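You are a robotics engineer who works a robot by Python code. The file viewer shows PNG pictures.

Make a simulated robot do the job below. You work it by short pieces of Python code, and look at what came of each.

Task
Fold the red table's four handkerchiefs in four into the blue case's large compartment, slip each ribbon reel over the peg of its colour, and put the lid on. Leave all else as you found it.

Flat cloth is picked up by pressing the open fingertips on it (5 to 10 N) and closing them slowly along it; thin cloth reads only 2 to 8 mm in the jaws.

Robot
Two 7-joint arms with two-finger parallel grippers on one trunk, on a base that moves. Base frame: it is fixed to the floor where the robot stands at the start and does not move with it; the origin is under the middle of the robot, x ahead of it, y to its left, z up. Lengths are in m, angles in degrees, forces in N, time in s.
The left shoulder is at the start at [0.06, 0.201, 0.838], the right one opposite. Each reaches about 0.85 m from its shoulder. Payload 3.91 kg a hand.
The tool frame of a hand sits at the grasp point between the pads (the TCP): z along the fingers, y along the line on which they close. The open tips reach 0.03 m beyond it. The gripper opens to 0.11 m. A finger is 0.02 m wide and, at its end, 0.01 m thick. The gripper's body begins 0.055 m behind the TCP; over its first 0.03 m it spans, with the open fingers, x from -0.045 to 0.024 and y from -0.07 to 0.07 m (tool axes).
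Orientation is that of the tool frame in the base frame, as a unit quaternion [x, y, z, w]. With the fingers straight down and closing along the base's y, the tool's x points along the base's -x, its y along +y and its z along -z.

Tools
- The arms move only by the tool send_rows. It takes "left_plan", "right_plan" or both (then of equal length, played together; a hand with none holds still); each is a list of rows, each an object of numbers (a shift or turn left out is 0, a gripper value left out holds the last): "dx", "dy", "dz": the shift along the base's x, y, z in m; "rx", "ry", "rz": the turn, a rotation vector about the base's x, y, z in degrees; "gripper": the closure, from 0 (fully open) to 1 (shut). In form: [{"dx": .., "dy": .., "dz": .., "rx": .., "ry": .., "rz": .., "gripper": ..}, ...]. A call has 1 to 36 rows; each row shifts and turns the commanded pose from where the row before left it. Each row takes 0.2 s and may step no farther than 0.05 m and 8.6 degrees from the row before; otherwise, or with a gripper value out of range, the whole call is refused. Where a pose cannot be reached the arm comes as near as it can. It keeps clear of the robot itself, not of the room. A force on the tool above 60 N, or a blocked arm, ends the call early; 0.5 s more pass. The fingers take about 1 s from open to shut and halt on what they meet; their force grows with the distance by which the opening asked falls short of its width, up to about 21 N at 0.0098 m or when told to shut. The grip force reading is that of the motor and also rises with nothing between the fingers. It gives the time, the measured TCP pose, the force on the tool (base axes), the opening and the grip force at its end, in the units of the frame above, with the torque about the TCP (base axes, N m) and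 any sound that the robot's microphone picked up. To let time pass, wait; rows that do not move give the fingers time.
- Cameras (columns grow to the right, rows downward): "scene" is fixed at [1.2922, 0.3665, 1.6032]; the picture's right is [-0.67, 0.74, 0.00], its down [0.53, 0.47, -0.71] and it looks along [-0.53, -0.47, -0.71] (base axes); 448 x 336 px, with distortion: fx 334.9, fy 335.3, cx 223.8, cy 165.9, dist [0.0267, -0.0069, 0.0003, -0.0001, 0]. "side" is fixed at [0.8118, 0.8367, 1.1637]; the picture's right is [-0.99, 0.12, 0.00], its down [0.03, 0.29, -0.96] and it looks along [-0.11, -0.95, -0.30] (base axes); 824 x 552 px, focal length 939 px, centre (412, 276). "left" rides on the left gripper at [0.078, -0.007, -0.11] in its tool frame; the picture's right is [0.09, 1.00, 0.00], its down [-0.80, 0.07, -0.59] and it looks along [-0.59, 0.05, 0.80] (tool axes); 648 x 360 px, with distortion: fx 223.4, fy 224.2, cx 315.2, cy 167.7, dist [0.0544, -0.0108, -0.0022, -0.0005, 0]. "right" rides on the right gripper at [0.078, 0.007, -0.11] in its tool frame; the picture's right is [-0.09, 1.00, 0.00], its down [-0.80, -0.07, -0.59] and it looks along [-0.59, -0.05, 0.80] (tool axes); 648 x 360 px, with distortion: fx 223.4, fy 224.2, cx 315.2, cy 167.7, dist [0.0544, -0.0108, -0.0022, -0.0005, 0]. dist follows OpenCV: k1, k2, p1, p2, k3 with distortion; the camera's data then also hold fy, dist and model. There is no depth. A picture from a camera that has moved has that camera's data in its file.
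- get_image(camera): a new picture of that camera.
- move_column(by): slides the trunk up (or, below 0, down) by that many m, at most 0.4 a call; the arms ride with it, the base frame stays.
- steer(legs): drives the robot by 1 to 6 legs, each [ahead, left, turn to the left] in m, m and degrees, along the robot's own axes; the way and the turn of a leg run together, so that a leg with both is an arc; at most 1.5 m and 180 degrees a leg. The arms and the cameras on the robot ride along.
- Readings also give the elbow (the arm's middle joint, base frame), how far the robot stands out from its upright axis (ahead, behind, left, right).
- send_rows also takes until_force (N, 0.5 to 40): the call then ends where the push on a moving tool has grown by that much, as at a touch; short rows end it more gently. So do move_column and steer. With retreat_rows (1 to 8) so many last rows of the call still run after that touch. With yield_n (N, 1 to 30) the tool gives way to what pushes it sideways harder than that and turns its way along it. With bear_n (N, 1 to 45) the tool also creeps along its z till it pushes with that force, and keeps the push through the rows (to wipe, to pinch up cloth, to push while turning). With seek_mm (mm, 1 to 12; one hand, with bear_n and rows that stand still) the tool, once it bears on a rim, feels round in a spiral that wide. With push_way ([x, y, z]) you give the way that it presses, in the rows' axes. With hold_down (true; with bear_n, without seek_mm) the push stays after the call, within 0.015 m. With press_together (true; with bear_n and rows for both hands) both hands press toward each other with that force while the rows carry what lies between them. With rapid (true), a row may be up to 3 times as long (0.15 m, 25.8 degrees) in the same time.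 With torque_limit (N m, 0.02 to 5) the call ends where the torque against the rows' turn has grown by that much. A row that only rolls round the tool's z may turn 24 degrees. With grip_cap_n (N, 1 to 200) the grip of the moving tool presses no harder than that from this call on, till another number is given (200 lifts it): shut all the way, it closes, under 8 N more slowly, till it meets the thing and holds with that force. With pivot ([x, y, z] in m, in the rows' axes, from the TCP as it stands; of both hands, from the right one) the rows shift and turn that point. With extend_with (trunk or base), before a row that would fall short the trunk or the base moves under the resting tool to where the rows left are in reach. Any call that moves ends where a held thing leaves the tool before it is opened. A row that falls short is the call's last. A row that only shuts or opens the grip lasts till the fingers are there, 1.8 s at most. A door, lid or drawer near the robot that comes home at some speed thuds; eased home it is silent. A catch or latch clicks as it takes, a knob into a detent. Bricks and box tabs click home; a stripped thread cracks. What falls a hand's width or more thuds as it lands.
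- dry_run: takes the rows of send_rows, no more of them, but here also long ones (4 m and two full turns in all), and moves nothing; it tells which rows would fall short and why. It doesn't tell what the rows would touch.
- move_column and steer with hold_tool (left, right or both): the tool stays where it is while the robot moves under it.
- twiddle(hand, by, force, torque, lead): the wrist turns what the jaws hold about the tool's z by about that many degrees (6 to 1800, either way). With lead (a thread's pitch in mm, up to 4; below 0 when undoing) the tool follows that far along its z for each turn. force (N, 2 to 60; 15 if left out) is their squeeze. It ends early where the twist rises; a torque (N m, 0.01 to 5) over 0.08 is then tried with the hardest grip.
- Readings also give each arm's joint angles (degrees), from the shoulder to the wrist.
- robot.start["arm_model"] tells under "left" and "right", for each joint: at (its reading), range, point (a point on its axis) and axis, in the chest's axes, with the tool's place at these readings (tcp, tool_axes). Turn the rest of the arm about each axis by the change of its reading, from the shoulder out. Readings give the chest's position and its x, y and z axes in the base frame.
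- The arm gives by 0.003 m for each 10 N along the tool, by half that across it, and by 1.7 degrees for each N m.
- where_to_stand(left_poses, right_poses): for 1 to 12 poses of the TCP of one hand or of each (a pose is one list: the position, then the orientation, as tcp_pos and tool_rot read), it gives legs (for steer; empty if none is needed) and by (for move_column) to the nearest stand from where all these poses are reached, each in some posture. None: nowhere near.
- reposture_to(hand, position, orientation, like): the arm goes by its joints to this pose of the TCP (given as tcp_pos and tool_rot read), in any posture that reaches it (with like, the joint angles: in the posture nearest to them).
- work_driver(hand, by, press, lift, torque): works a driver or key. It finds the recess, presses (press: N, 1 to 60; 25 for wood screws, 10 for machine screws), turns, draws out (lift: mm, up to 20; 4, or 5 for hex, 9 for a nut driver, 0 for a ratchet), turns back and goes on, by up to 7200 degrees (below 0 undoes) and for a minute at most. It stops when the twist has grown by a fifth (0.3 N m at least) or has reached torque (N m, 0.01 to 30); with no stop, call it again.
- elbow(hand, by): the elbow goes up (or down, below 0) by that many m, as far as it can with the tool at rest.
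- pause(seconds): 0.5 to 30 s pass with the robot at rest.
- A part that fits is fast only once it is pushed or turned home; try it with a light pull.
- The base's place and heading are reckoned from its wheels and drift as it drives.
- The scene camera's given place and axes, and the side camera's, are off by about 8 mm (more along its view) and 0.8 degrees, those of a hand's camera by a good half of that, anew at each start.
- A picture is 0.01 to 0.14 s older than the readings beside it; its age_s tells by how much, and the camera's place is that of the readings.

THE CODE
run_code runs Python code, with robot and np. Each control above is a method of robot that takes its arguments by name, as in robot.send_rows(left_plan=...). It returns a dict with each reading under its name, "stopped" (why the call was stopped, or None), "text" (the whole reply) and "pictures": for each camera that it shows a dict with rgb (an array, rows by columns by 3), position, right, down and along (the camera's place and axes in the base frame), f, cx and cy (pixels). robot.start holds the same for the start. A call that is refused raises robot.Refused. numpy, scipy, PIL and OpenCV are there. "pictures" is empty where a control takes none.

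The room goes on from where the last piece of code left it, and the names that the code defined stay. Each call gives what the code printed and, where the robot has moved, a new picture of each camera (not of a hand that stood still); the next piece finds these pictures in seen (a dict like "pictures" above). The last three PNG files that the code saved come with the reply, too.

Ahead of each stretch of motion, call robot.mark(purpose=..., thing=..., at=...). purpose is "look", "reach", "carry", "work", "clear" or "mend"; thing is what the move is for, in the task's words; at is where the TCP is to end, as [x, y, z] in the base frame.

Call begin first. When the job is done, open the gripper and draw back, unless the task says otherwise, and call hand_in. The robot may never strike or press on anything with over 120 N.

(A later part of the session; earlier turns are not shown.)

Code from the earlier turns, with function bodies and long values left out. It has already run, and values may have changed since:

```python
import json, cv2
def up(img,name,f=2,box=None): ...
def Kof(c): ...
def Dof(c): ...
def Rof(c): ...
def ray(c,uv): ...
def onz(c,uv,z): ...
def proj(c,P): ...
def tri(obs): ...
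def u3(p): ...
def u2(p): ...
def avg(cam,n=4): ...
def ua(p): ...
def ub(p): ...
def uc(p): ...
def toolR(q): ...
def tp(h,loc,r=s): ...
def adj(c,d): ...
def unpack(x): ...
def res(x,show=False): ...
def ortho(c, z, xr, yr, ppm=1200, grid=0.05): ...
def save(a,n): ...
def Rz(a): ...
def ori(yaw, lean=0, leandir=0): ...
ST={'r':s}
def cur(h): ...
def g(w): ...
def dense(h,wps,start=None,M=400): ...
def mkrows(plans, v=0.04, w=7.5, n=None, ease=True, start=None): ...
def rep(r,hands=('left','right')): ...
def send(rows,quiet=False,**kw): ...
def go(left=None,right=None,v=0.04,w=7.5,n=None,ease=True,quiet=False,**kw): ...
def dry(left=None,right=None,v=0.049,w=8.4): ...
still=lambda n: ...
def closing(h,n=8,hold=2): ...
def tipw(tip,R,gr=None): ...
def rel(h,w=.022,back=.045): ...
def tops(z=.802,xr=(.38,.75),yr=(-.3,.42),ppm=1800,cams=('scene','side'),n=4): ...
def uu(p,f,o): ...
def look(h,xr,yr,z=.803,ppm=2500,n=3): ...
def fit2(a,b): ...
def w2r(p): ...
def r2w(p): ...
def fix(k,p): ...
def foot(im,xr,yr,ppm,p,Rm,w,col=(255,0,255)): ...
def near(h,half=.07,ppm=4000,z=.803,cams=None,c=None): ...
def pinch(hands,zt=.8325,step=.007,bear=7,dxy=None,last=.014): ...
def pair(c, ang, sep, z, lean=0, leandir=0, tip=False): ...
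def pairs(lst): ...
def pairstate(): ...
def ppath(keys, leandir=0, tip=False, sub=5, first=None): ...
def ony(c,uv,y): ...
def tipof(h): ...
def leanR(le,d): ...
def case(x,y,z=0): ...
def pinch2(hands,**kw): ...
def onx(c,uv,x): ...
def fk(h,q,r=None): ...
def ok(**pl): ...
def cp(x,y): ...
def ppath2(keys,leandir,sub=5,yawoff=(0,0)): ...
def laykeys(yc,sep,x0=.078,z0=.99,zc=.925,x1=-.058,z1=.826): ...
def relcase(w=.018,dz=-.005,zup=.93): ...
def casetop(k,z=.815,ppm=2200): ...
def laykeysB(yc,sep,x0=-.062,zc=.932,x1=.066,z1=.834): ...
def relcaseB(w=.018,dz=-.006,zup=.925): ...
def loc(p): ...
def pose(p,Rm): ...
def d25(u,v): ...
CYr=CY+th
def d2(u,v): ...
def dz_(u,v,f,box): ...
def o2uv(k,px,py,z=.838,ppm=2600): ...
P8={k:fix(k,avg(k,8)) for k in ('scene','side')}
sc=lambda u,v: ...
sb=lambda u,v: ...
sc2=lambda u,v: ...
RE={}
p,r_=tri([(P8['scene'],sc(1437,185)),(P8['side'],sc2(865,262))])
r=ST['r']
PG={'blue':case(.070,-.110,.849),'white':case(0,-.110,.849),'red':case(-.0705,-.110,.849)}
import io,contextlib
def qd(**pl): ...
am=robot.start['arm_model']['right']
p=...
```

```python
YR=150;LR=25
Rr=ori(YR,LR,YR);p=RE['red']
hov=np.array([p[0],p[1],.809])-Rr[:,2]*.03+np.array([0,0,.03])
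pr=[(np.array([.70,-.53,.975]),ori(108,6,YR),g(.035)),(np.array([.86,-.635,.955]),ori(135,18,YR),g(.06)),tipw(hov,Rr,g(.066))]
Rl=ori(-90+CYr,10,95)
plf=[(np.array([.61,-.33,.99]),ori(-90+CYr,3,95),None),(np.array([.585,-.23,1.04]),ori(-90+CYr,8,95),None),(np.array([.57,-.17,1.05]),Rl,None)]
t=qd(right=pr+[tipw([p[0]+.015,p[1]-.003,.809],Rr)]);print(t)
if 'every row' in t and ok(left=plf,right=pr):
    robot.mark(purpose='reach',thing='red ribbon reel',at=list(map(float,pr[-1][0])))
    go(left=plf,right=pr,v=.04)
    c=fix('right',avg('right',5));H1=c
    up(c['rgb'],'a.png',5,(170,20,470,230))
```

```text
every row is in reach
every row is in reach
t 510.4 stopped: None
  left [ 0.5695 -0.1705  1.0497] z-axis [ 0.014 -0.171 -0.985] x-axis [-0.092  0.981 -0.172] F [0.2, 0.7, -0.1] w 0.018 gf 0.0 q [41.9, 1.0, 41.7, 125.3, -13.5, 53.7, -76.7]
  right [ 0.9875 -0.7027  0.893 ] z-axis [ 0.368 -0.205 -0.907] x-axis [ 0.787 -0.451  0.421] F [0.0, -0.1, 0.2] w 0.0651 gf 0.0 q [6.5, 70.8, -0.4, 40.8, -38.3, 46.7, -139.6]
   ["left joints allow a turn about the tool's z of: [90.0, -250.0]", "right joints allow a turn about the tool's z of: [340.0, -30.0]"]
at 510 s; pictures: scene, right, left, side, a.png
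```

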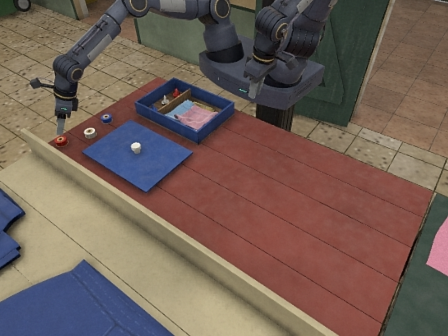

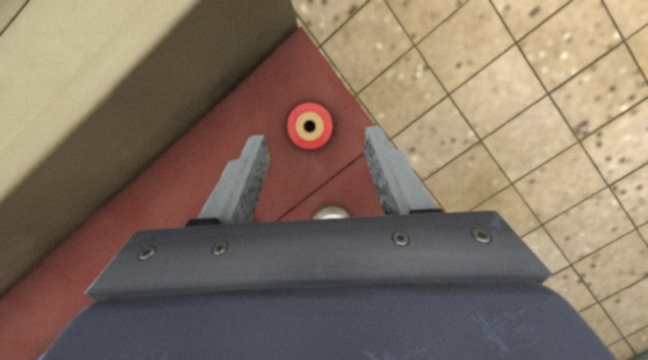

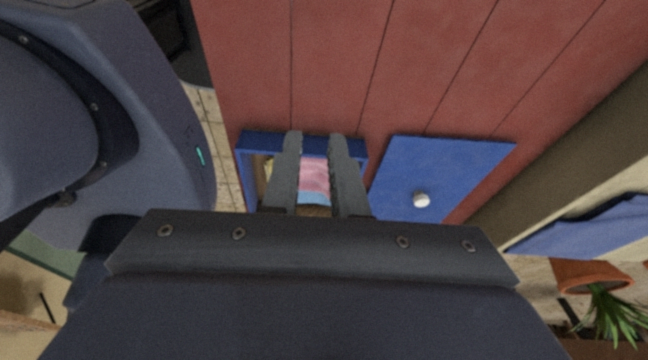

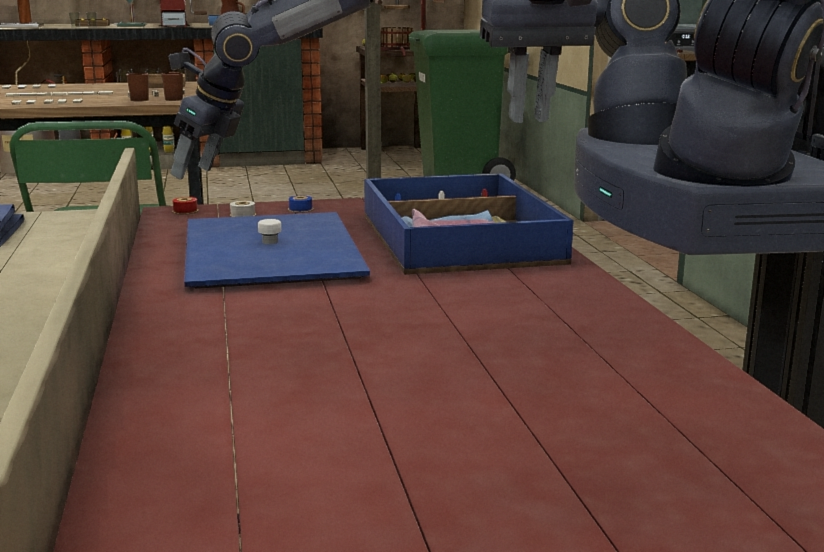

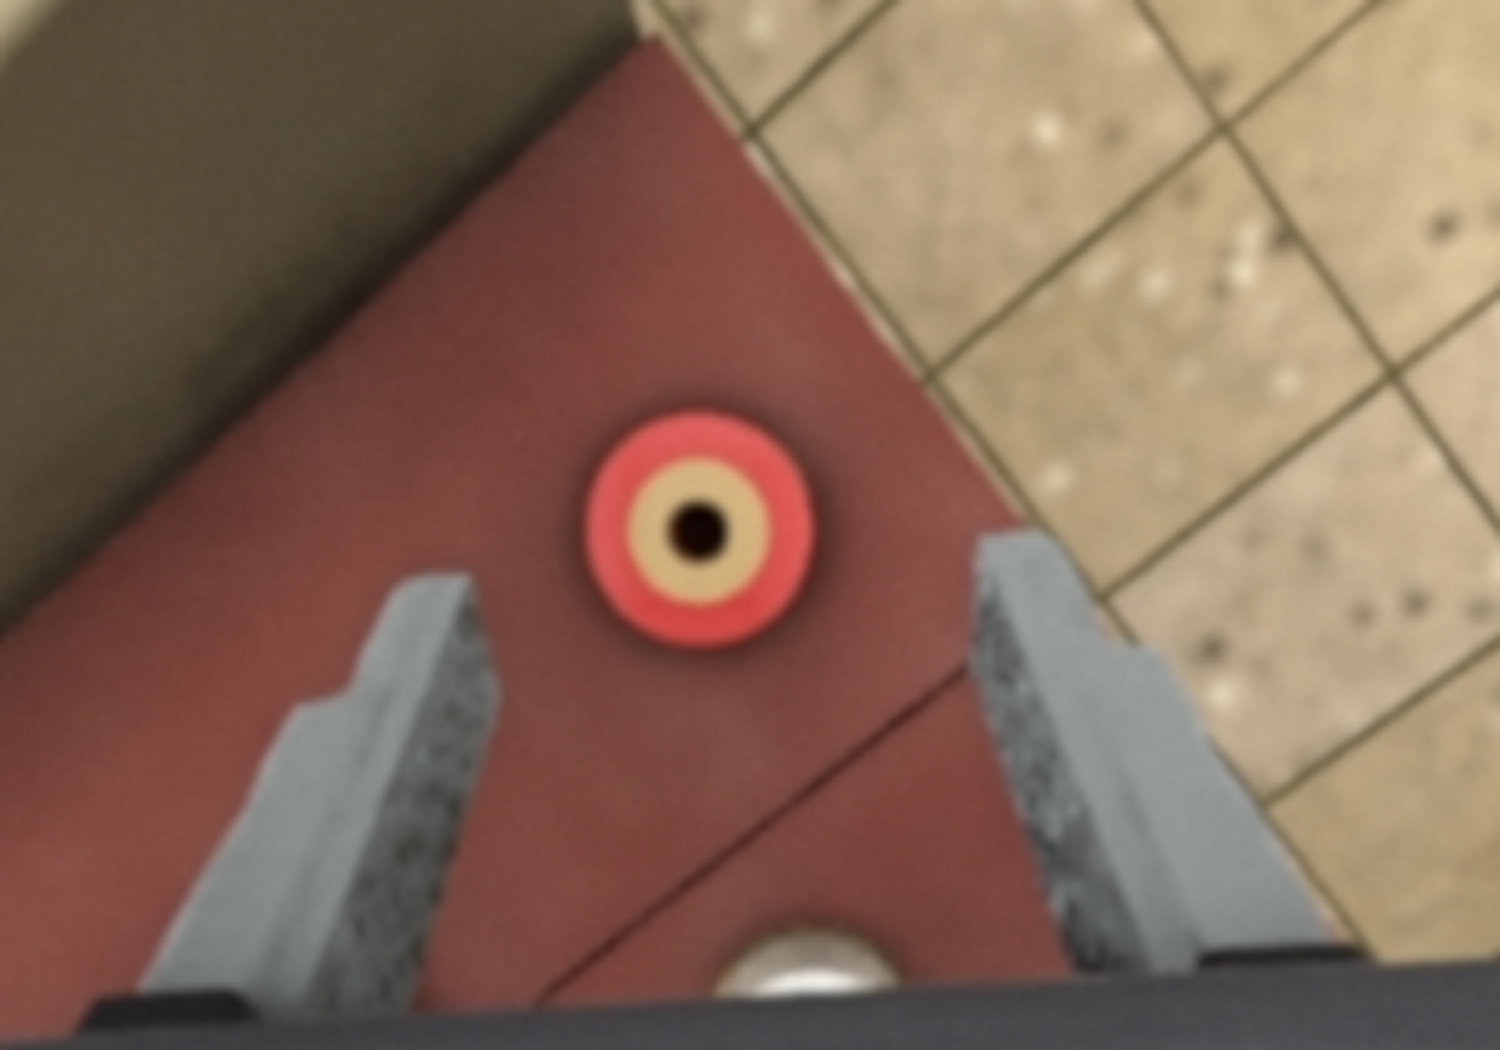

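```python
def blob(c,uv0,rad=9,dark=True):
    im=c['rgb'].astype(float).mean(2);u0,v0=uv0
    for it in range(4):
        yy,xx=np.mgrid[0:im.shape[0],0:im.shape[1]];m=(xx-u0)**2+(yy-v0)**2<rad**2
        v=im[m];lo,hi=np.percentile(v,3),np.percentile(v,90)
        w=np.clip((hi-v)/(hi-lo),0,1) if dark else np.clip((v-lo)/(hi-lo),0,1)
        w=np.clip((w-.3)/.4,0,1)
        u0,v0=(xx[m]*w).sum()/w.sum(),(yy[m]*w).sum()/w.sum()
    return (u0,v0),np.sqrt(w.sum()/np.pi)
uv,r_=blob(H1,dz_(698,531,5,(170,20)),11);print(uv,r_)
q=onz(H1,uv,.821)[0];print(q.round(4),RE['red'].round(4))
e=[onz(H1,dz_(*a,5,(170,20)),.821)[0] for a in ((588,530),(813,530),(667,531),(729,531))];print(np.linalg.norm(e[0]-e[1]),np.linalg.norm(e[2]-e[3]))
print(tri([(H1,uv),(P8['side'],sb(246,141)),(P8['scene'],sc(184,708))]))
# check: fingertips
p,Rm=cur('right');w=ST['r']['right_gripper_width']
for sx in (.01,-.01):
  for sy in (-1,1):
    print(sx,sy,((proj(H1,p+Rm@np.array([sx,sy*w/2,.03]))[0]-(170,20)+.5)*5-.5).round())
```

```text
(np.float64(309.1850253337298), np.float64(125.86895469868257)) 5.879491809549293
[ 1.0117 -0.7114  0.821 ] [ 1.0086 -0.7149  0.821 ]
0.03973049906424082 0.010956824653476372
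(array([ 1.0097, -0.7119,  0.8224]), [2.2, 1.0, 0.3])
0.01 -1 [468. 580.]
0.01 1 [952. 543.]
-0.01 -1 [498. 703.]
-0.01 1 [947. 671.]
at 510 s; pictures: none, as the robot has not moved
```

```python
ax=np.array([q[0],q[1],.815])-.002*Rr[:,1]
tipR=ax+Rr[:,2]*.0066
pl=[tipw(tipR-Rr[:,2]*.015+np.array([0,0,.012]),Rr,g(.06)),tipw(tipR,Rr,g(.054))]
if ok(right=pl):
    robot.mark(purpose='reach',thing='red ribbon reel',at=list(map(float,pl[-1][0])))
    r=go(right=pl,v=.02)
    if not r['stopped']:
        r=send({'right':[dict(gripper=1.0)]},grip_cap_n=14)
    c=fix('right',avg('right',5));H2=c
    up(c['rgb'],'a.png',5,(170,20,470,230))
```

```text
every row is in reach
t 512.2 stopped: None
  right [ 1.0032 -0.7045  0.8362] z-axis [ 0.366 -0.212 -0.906] x-axis [ 0.787 -0.45   0.423] F [0.0, 0.0, 0.0] w 0.0531 gf 0.0 q [8.3, 81.8, 0.2, 28.0, -37.9, 47.5, -142.4]
   ["right joints allow a turn about the tool's z of: [330.0, -30.0]"]
t 513.3 stopped: None
  right [ 1.0044 -0.7046  0.837 ] z-axis [ 0.366 -0.212 -0.906] x-axis [ 0.787 -0.45   0.423] F [0.3, -0.3, 2.4] w 0.0381 gf 12.3 q [8.3, 82.2, 0.4, 27.1, -37.8, 48.0, -142.8]
   ["right joints allow a turn about the tool's z of: [330.0, -30.0]"]
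at 513 s; pictures: scene, right, side, a.png
```

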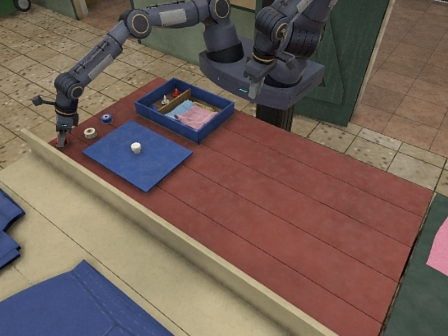

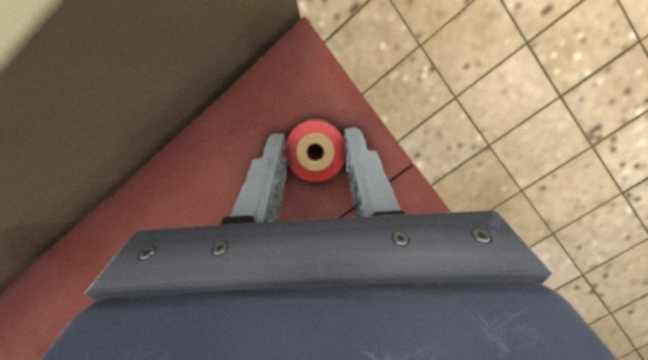

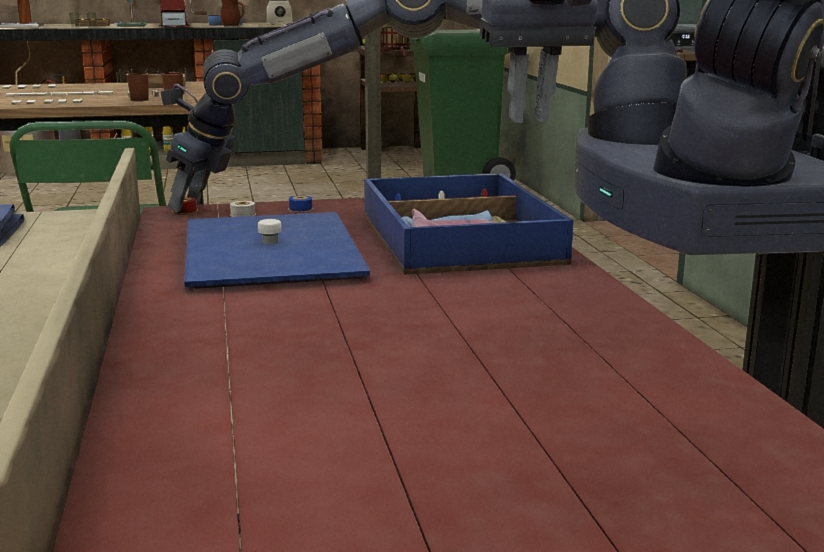

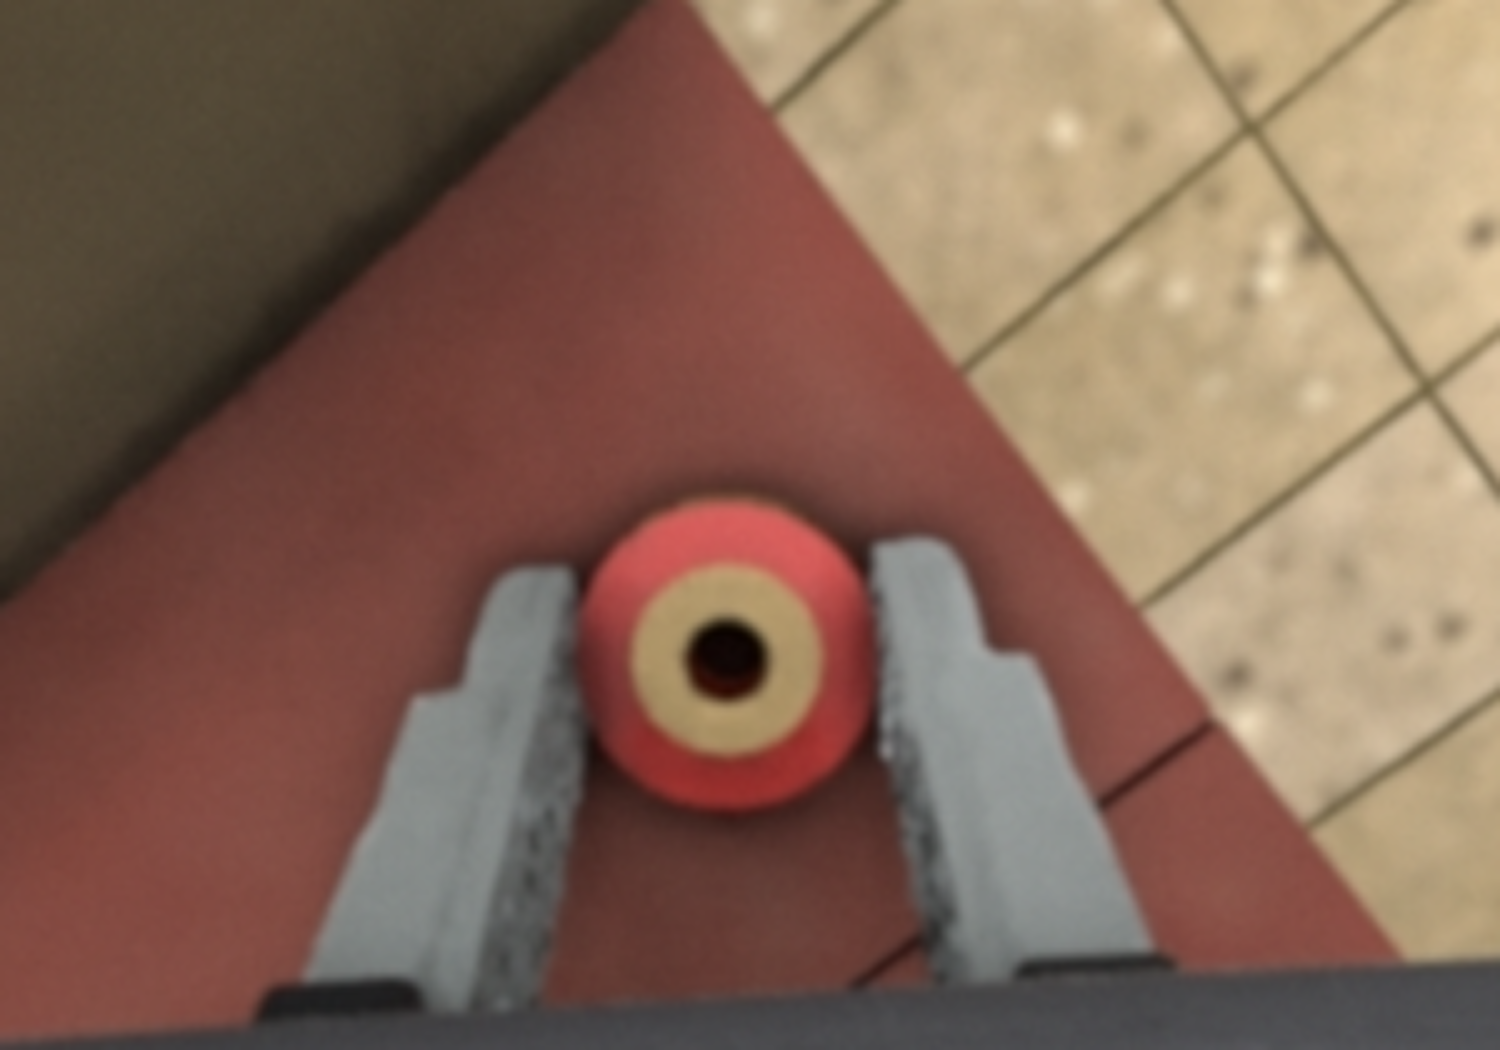

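```python
uv,r_=blob(H2,dz_(726,660,5,(170,20)),14);print(uv,r_)
p,Rm=cur('right');qh=onz(H2,uv,.821)[0];print(qh.round(4),q.round(4))
HOLE=Rm.T@(qh-p);AXT=Rm.T@np.array([0,0,1.]);print(HOLE.round(4),AXT.round(3))
def reelpose(top,R,gr=None): return (np.array(top,float)-R@HOLE,R,gr)
Ry=lambda y: ori(y,LR,y)
pg=PG['red'];ux=Rz(CYr)@np.array([1,0,0.])
end=np.r_[(pg+.04*ux)[:2],.905]
pl=[reelpose([qh[0]-.004,qh[1]+.002,.85],Ry(150)),reelpose([.95,-.69,.905],Ry(135)),reelpose([.82,-.65,.93],Ry(95)),reelpose([.68,-.62,.925],Ry(42)),reelpose(end,Ry(CYr))]
fin=[reelpose([pg[0],pg[1],.875],Ry(CYr)),reelpose([pg[0],pg[1],.831],Ry(CYr))]
if ok(right=pl+fin):
    robot.mark(purpose='carry',thing='red ribbon reel',at=list(map(float,fin[-1][0])))
    r=go(right=pl,v=.04,w=8)
    c=fix('right',avg('right',5));H3=c
    up(c['rgb'],'a.png',5,(170,20,470,230))
    S=fix('side',avg('side',4));up(S['rgb'],'b.png',8,(355,110,545,240))
```

```text
(np.float64(314.86183204550383), np.float64(151.5796494547474)) 8.24001597185139
[ 1.0116 -0.711   0.821 ] [ 1.0117 -0.7114  0.821 ]
[0.0018 0.002  0.0185] [ 0.423  0.003 -0.906]
every row is in reach
t 518.0 stopped: None
  right [ 0.5783 -0.6081  0.9214] z-axis [-0.424 -0.038 -0.905] x-axis [-0.901 -0.079  0.426] F [-0.4, -0.2, -0.8] w 0.0381 gf 12.4 q [-25.1, 41.6, -33.2, 113.2, -2.0, 54.9, -5.0]
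   ["right joints allow a turn about the tool's z of: [240.0, -230.0]"]
at 518 s; pictures: scene, right, side, a.png, b.png
```

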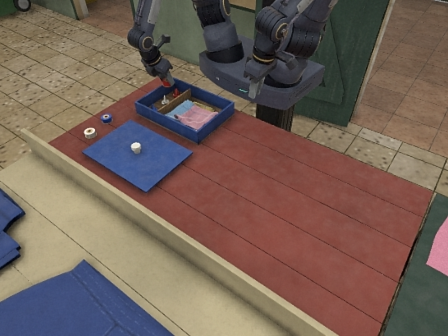

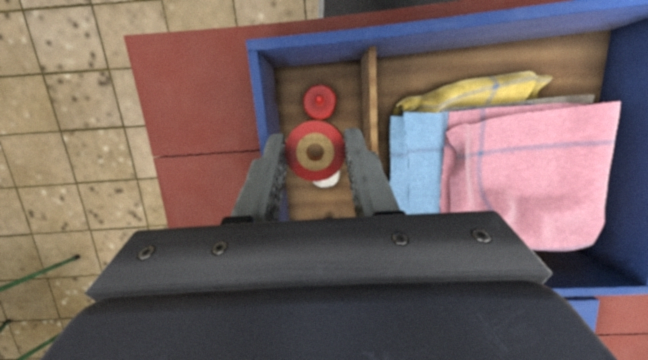

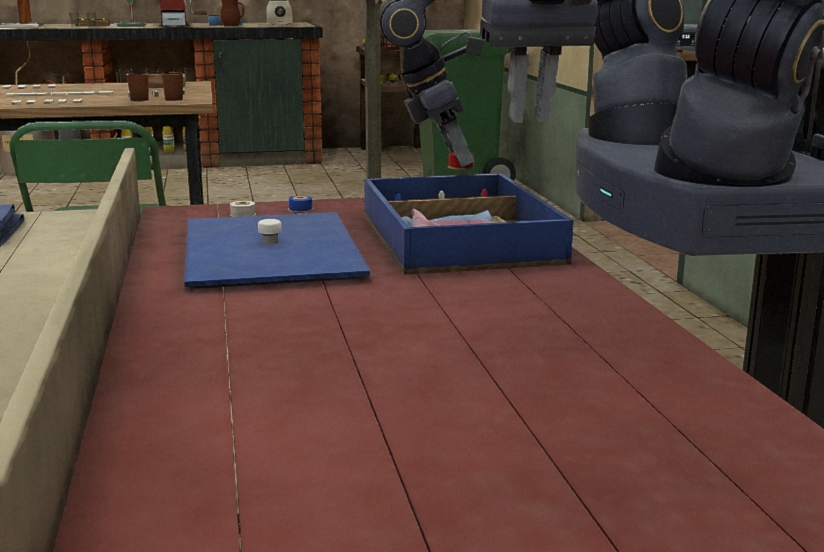

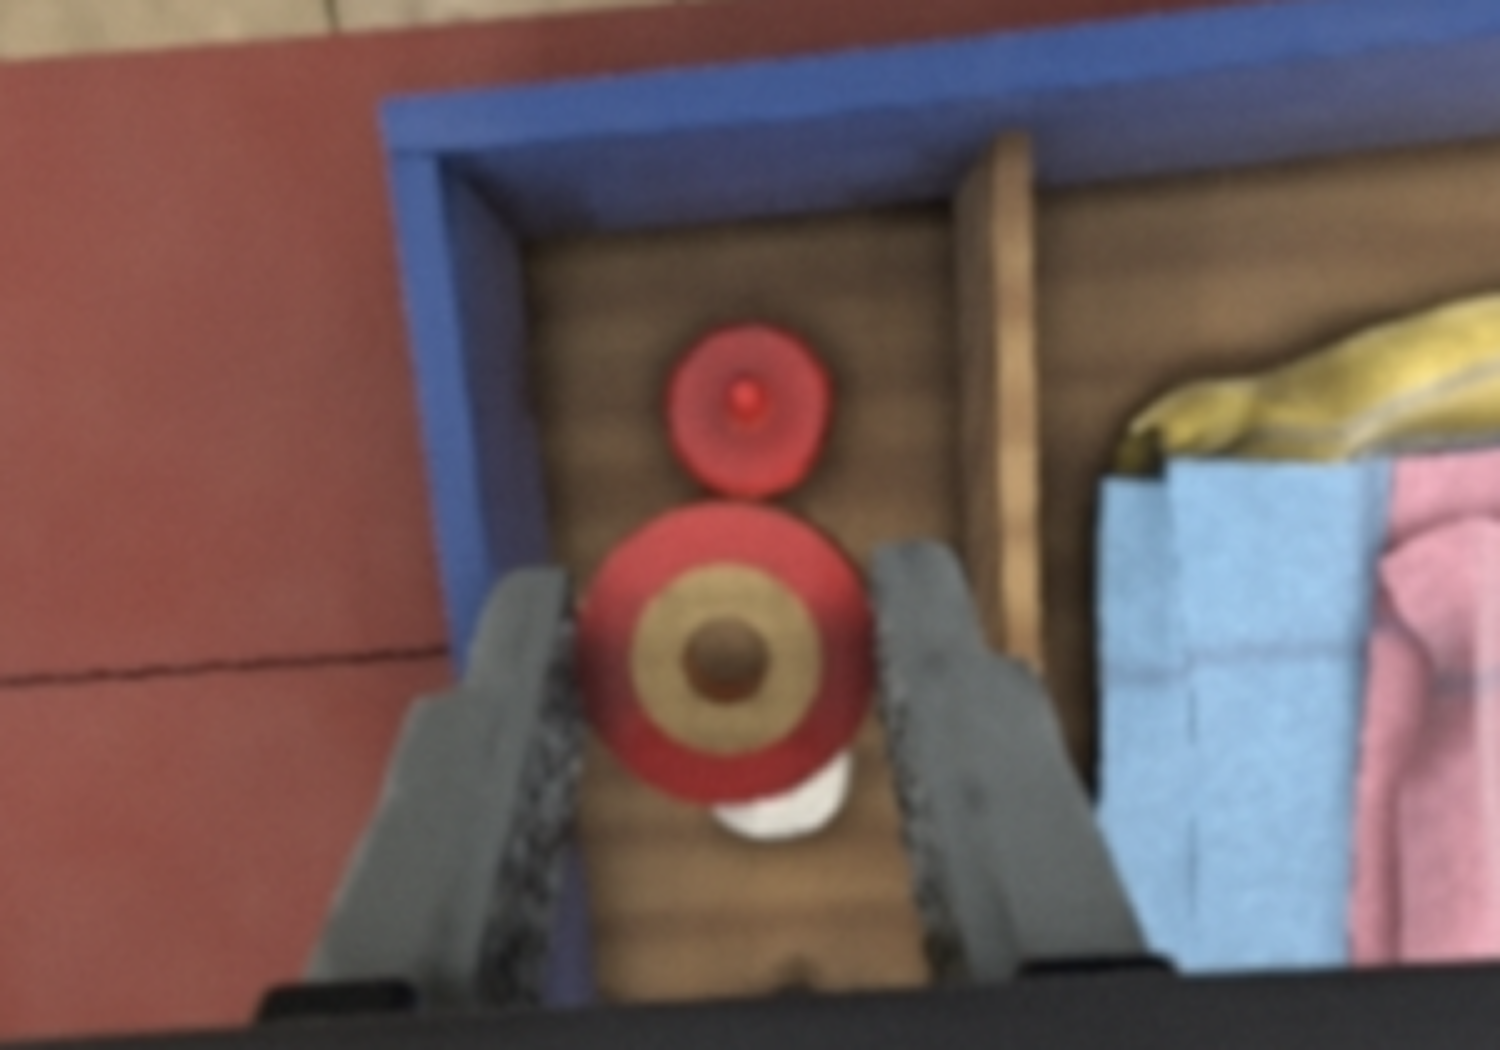

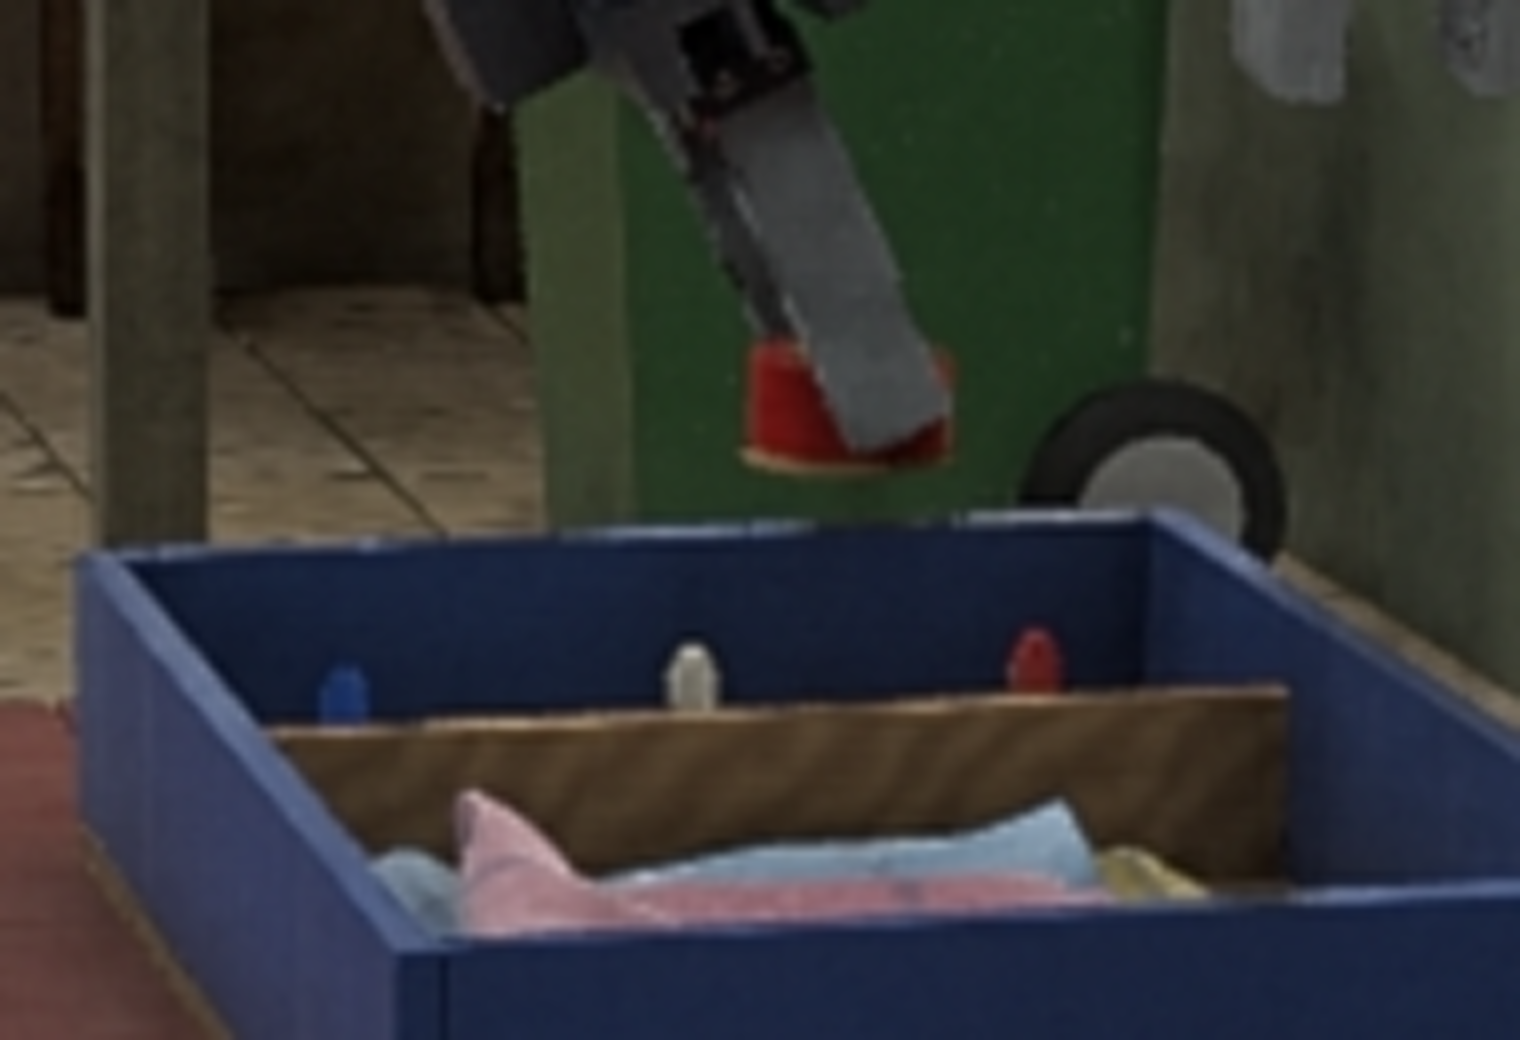

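```python
c5=lambda u,v: dz_(u,v,5,(170,20))
pt=onz(H3,c5(745,398),.849)[0];pb=onz(H3,c5(750,410),.811)[0]
print(pt.round(4),pb.round(4),PG['red'].round(4),loc(pt),loc(pb))
uv,r_=blob(H3,c5(726,660),13);print(uv,r_)
p,Rm=cur('right');print(p+Rm@HOLE,Rm@AXT)
for n,a,z in (('c1',(382,103),.862),('in',(441,152),.862),('floor',(528,240),.807),('div',(1013,133),.846),('divfl',(955,203),.807)): print(n,loc(onz(H3,c5(*a),z)[0]))
# side view: reel bottom centre and peg tip
s8=lambda u,v: dz_(u,v,8,(355,110))
yl=p[1]
print(ony(S,s8(846,452),(p+Rm@HOLE)[1]),ony(S,s8(1037,628),pt[1]))
```

```text
[ 0.5306 -0.6074  0.849 ] [ 0.529  -0.6073  0.811 ] [ 0.5296 -0.6107  0.849 ] [-0.0693 -0.1067  0.849 ] [-0.0708 -0.1065  0.811 ]
(np.float64(314.71320205348246), np.float64(153.37104436441652)) 7.874256491397029
[ 0.5687 -0.607   0.9054] [0.0032 0.0037 1.    ]
c1 [-0.1146 -0.1588  0.862 ]
in [-0.1073 -0.1507  0.862 ]
floor [-0.1073 -0.1491  0.807 ]
div [-0.1068 -0.0599  0.846 ]
divfl [-0.1066 -0.0632  0.807 ]
[[ 0.5692 -0.607   0.8867]] [[ 0.5301 -0.6074  0.8507]]
at 518 s; pictures: none, as the robot has not moved
```

```python
tg=np.array([.5301,-.6074])
pl=[reelpose([tg[0]+.008,tg[1],.892],Ry(CYr)),reelpose([tg[0],tg[1],.874],Ry(CYr))]
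r=go(right=pl,v=.018)
c=fix('right',avg('right',5));H4=c
up(c['rgb'],'a.png',10,(255,100,375,200))
S=fix('side',avg('side',4));up(S['rgb'],'b.png',12,(440,140,530,210))
p,Rm=cur('right');print(p+Rm@HOLE,Rm@AXT)
print('expected tip px',(proj(c,pt)[0]-(255,100)+.5)*10-.5)
```

```text
t 519.5 stopped: None
  right [ 0.5396 -0.6085  0.8894] z-axis [-0.422 -0.041 -0.906] x-axis [-0.902 -0.081  0.424] F [-0.8, -0.2, -0.7] w 0.0381 gf 12.2 q [-24.2, 44.1, -33.2, 120.8, -0.9, 44.6, -6.1]
   ["right joints allow a turn about the tool's z of: [240.0, -230.0]"]
[ 0.53   -0.6074  0.8734] [0.0011 0.0052 1.    ]
expected tip px [627.5014 487.6594]
at 519 s; pictures: scene, right, side, a.png, b.png
```

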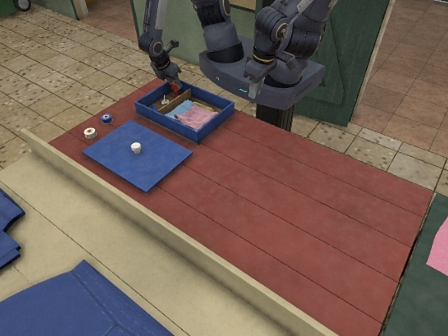

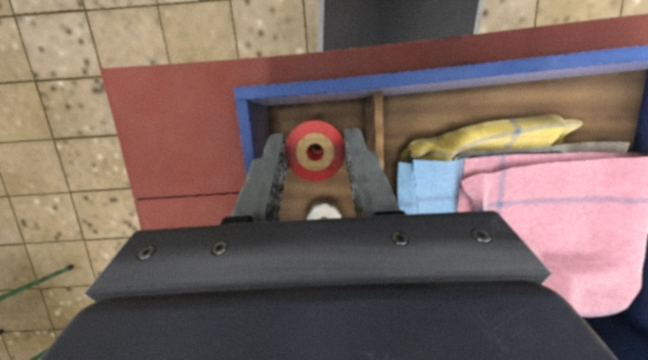

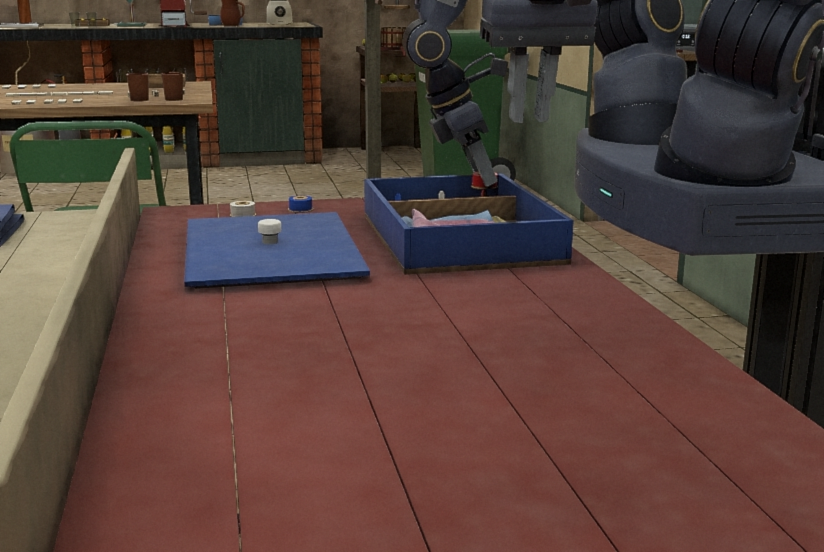

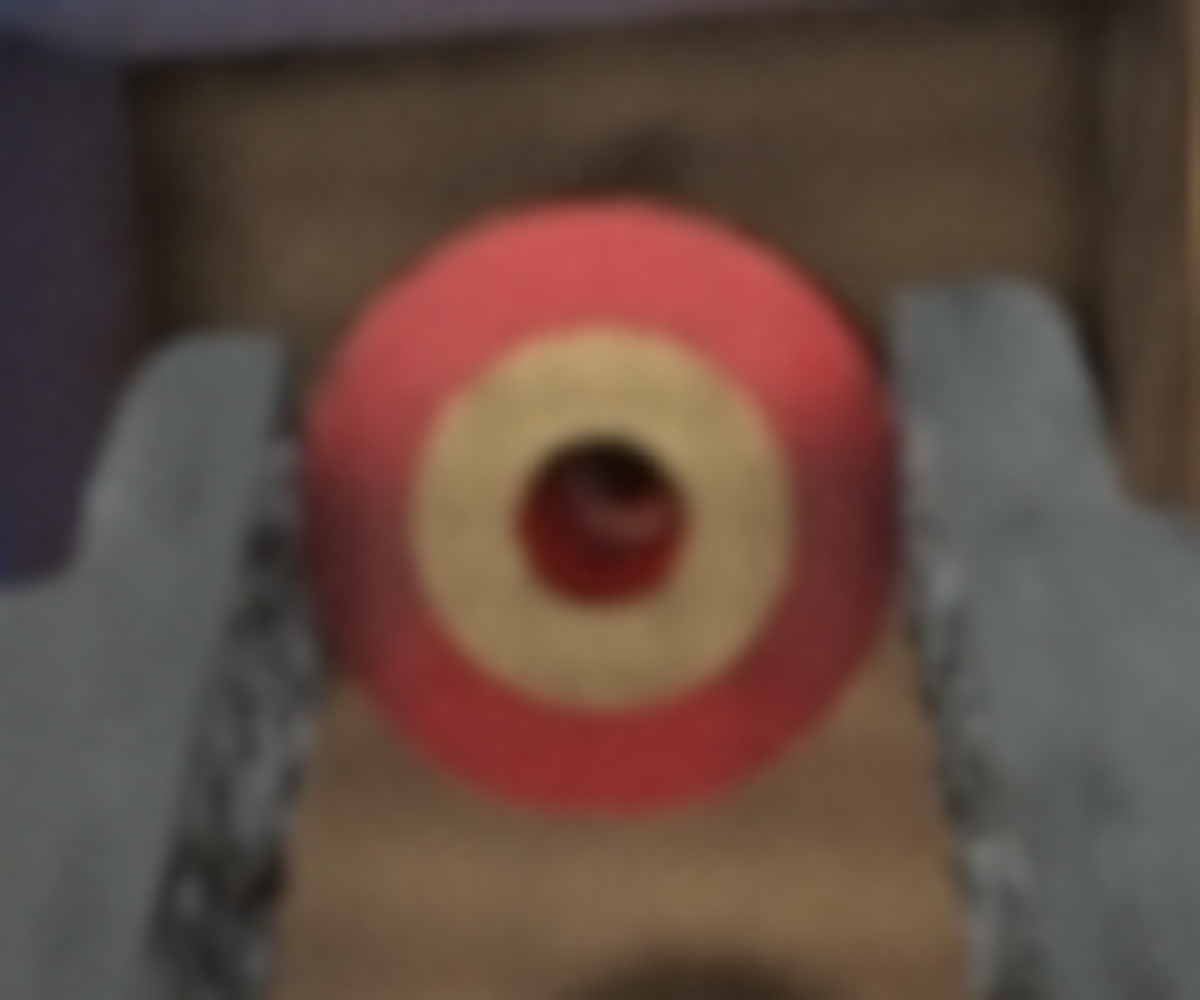

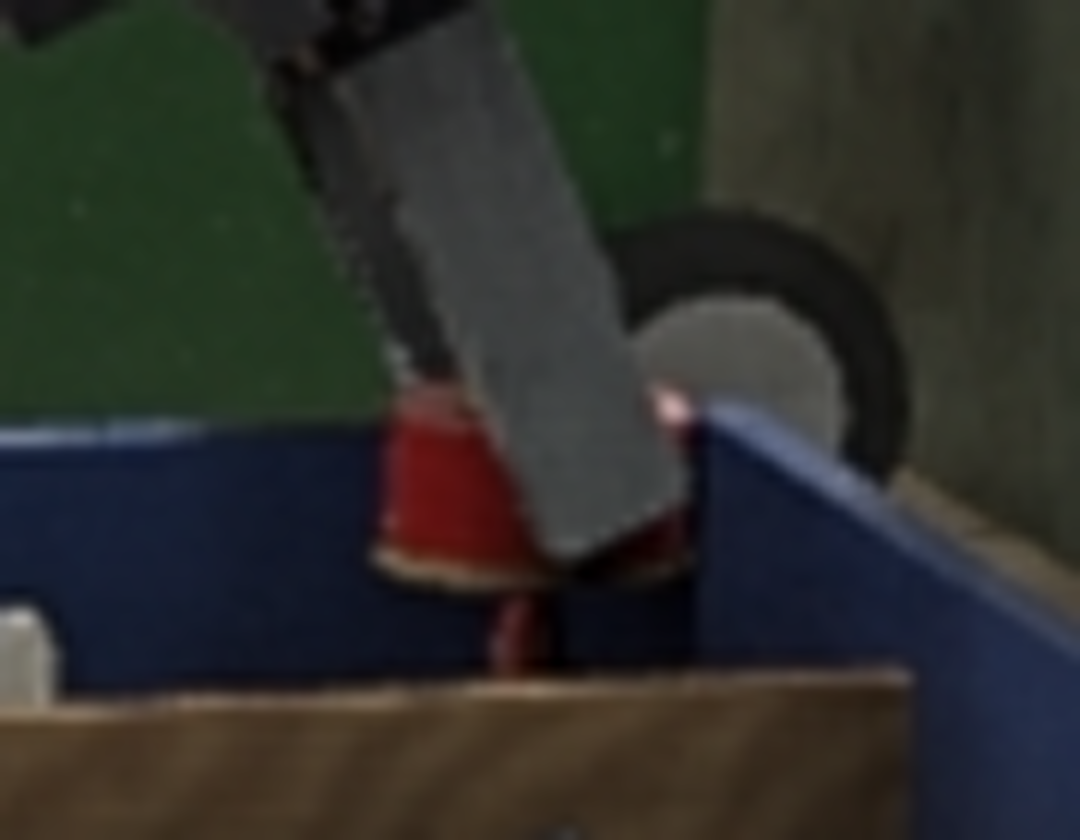

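```python
def down(h,d,step=.005,f=7,**kw):
    n=int(np.ceil(d/step));return send({h:[dict(dz=-d/n) for _ in range(n)]},until_force=f,**kw)
r=down('right',.047)
p,Rm=cur('right');print(p+Rm@HOLE)
c=fix('right',avg('right',5));H5=c
up(c['rgb'],'a.png',6,(215,70,415,220))
S=fix('side',avg('side',4));up(S['rgb'],'b.png',8,(355,110,545,240))
```

```text
t 521.7 stopped: stopped in row 9 (right hand): the force on the tool changed by as much as was asked; the commanded pose now lies on the row's line, as far along as the tool got
  right [ 0.5397 -0.6088  0.8583] z-axis [-0.424 -0.041 -0.905] x-axis [-0.901 -0.081  0.426] F [0.0, 0.2, 1.2] w 0.0381 gf 12.2 q [-20.7, 49.5, -31.1, 119.8, 0.2, 39.8, -6.9]
   ["right joints allow a turn about the tool's z of: [240.0, -220.0]", "stopped in row 9 (right hand): the force on the tool changed by as much as was asked; the commanded pose now lies on the row's line, as far along as the tool got"]
[ 0.5301 -0.6077  0.8423]
at 522 s; pictures: scene, right, side, a.png, b.png
```

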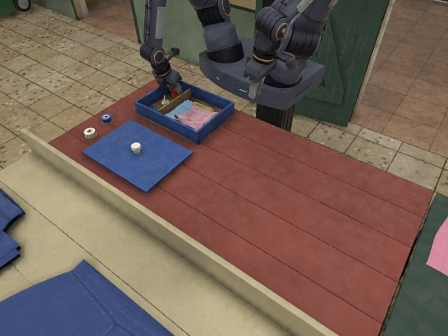

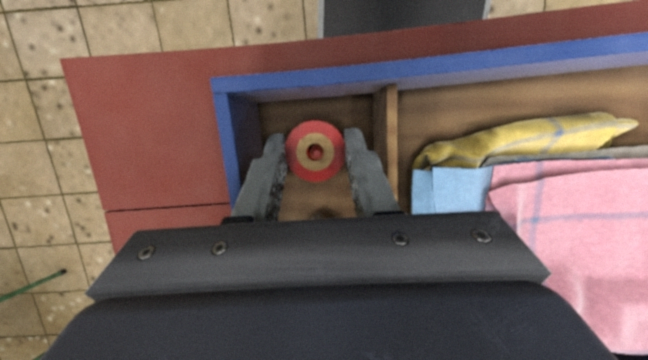

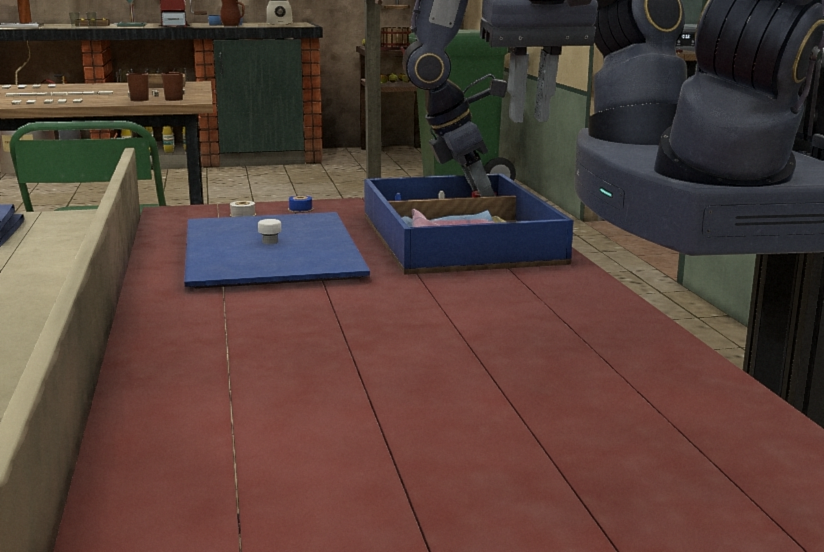

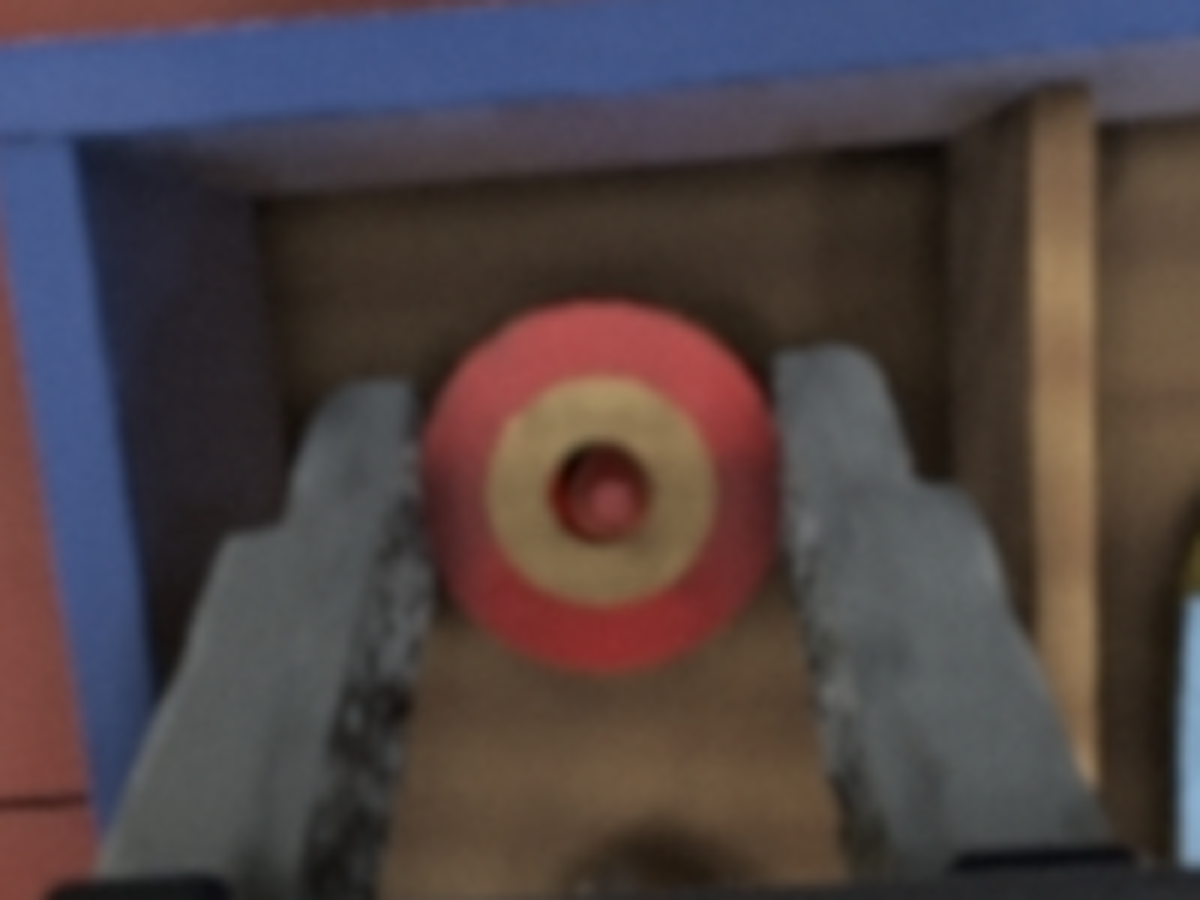

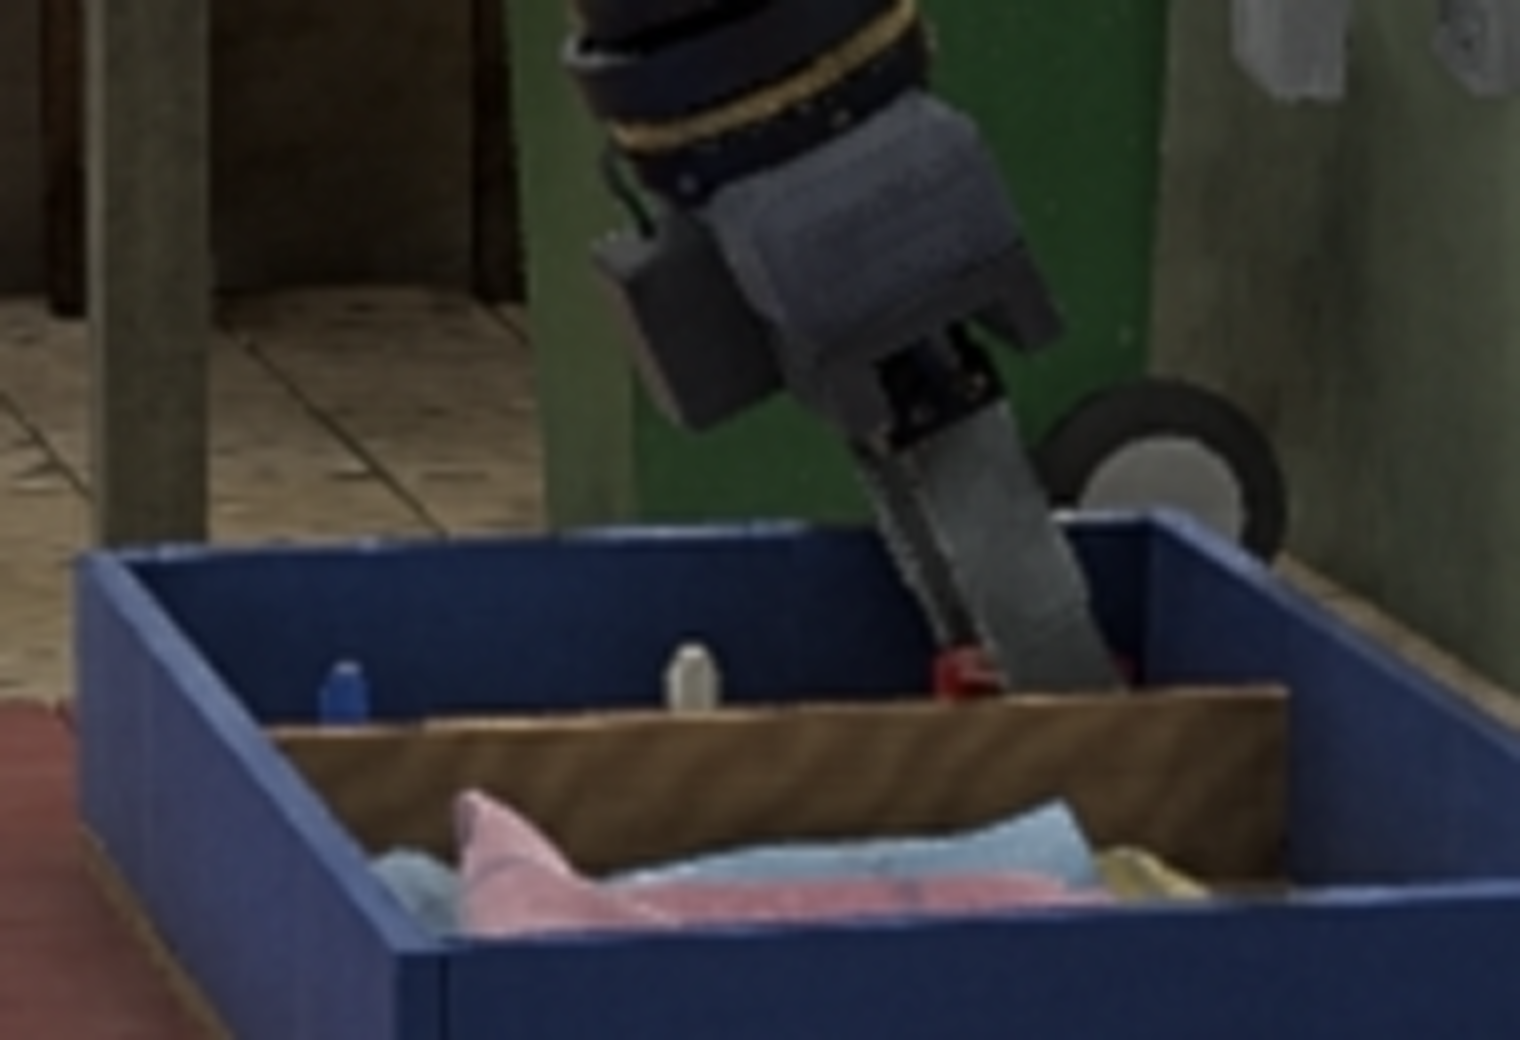

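```python
for z in (.807,.812,.817,.822,.827):
    a=onz(H3,c5(755,498),z)[0];a0=onz(H3,c5(745,322),z)[0];b=onz(H3,c5(778,840),z)[0]
    l=onz(H3,c5(668,412),z)[0];r_=onz(H3,c5(832,405),z)[0]
    print(z,'pitch',np.linalg.norm(a-b).round(4),'dia',np.linalg.norm(a-a0).round(4),np.linalg.norm(l-r_).round(4),loc((a+a0)/2),loc(b))
Sc=fix('scene',avg('scene',10))
im=cv2.resize(Sc['rgb'][85:115,148:185],None,fx=30,fy=30,interpolation=cv2.INTER_LANCZOS4).copy()
w0=case(0.0,-.1067,0)
tipuv=proj(Sc,[w0[0],w0[1],.85])[0];off=np.array(sc(1437,183))-tipuv;print(off)
for z,col in ((.807,(0,255,0)),(.822,(255,255,0))):
    th_=np.linspace(0,2*np.pi,40);Q=np.c_[w0[0]+.017*np.cos(th_),w0[1]+.017*np.sin(th_),np.full(40,z)]
    U=((proj(Sc,Q)+off-(148,85)+.5)*30-.5).astype(np.int32);cv2.polylines(im,[U],True,col,1)
save(im,'a.png')
up(H3['rgb'],'b.png',12,(275,70,375,220))
up(H4['rgb'],'c.png',14,(290,185,360,225))
```

```text
0.807 pitch 0.0751 dia 0.0349 0.0342 [-0.0709 -0.1066  0.807 ] [ 0.0217 -0.107   0.807 ]
0.812 pitch 0.0735 dia 0.0342 0.0335 [-0.0704 -0.1065  0.812 ] [ 0.0202 -0.1069  0.812 ]
0.817 pitch 0.072 dia 0.0335 0.0328 [-0.0699 -0.1064  0.817 ] [ 0.0188 -0.1068  0.817 ]
0.822 pitch 0.0705 dia 0.0328 0.0321 [-0.0695 -0.1064  0.822 ] [ 0.0174 -0.1068  0.822 ]
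0.827 pitch 0.0689 dia 0.032 0.0314 [-0.069  -0.1063  0.827 ] [ 0.0159 -0.1067  0.827 ]
[-0.1967 -0.8779]
at 522 s; pictures: a.png, b.png, c.png
```

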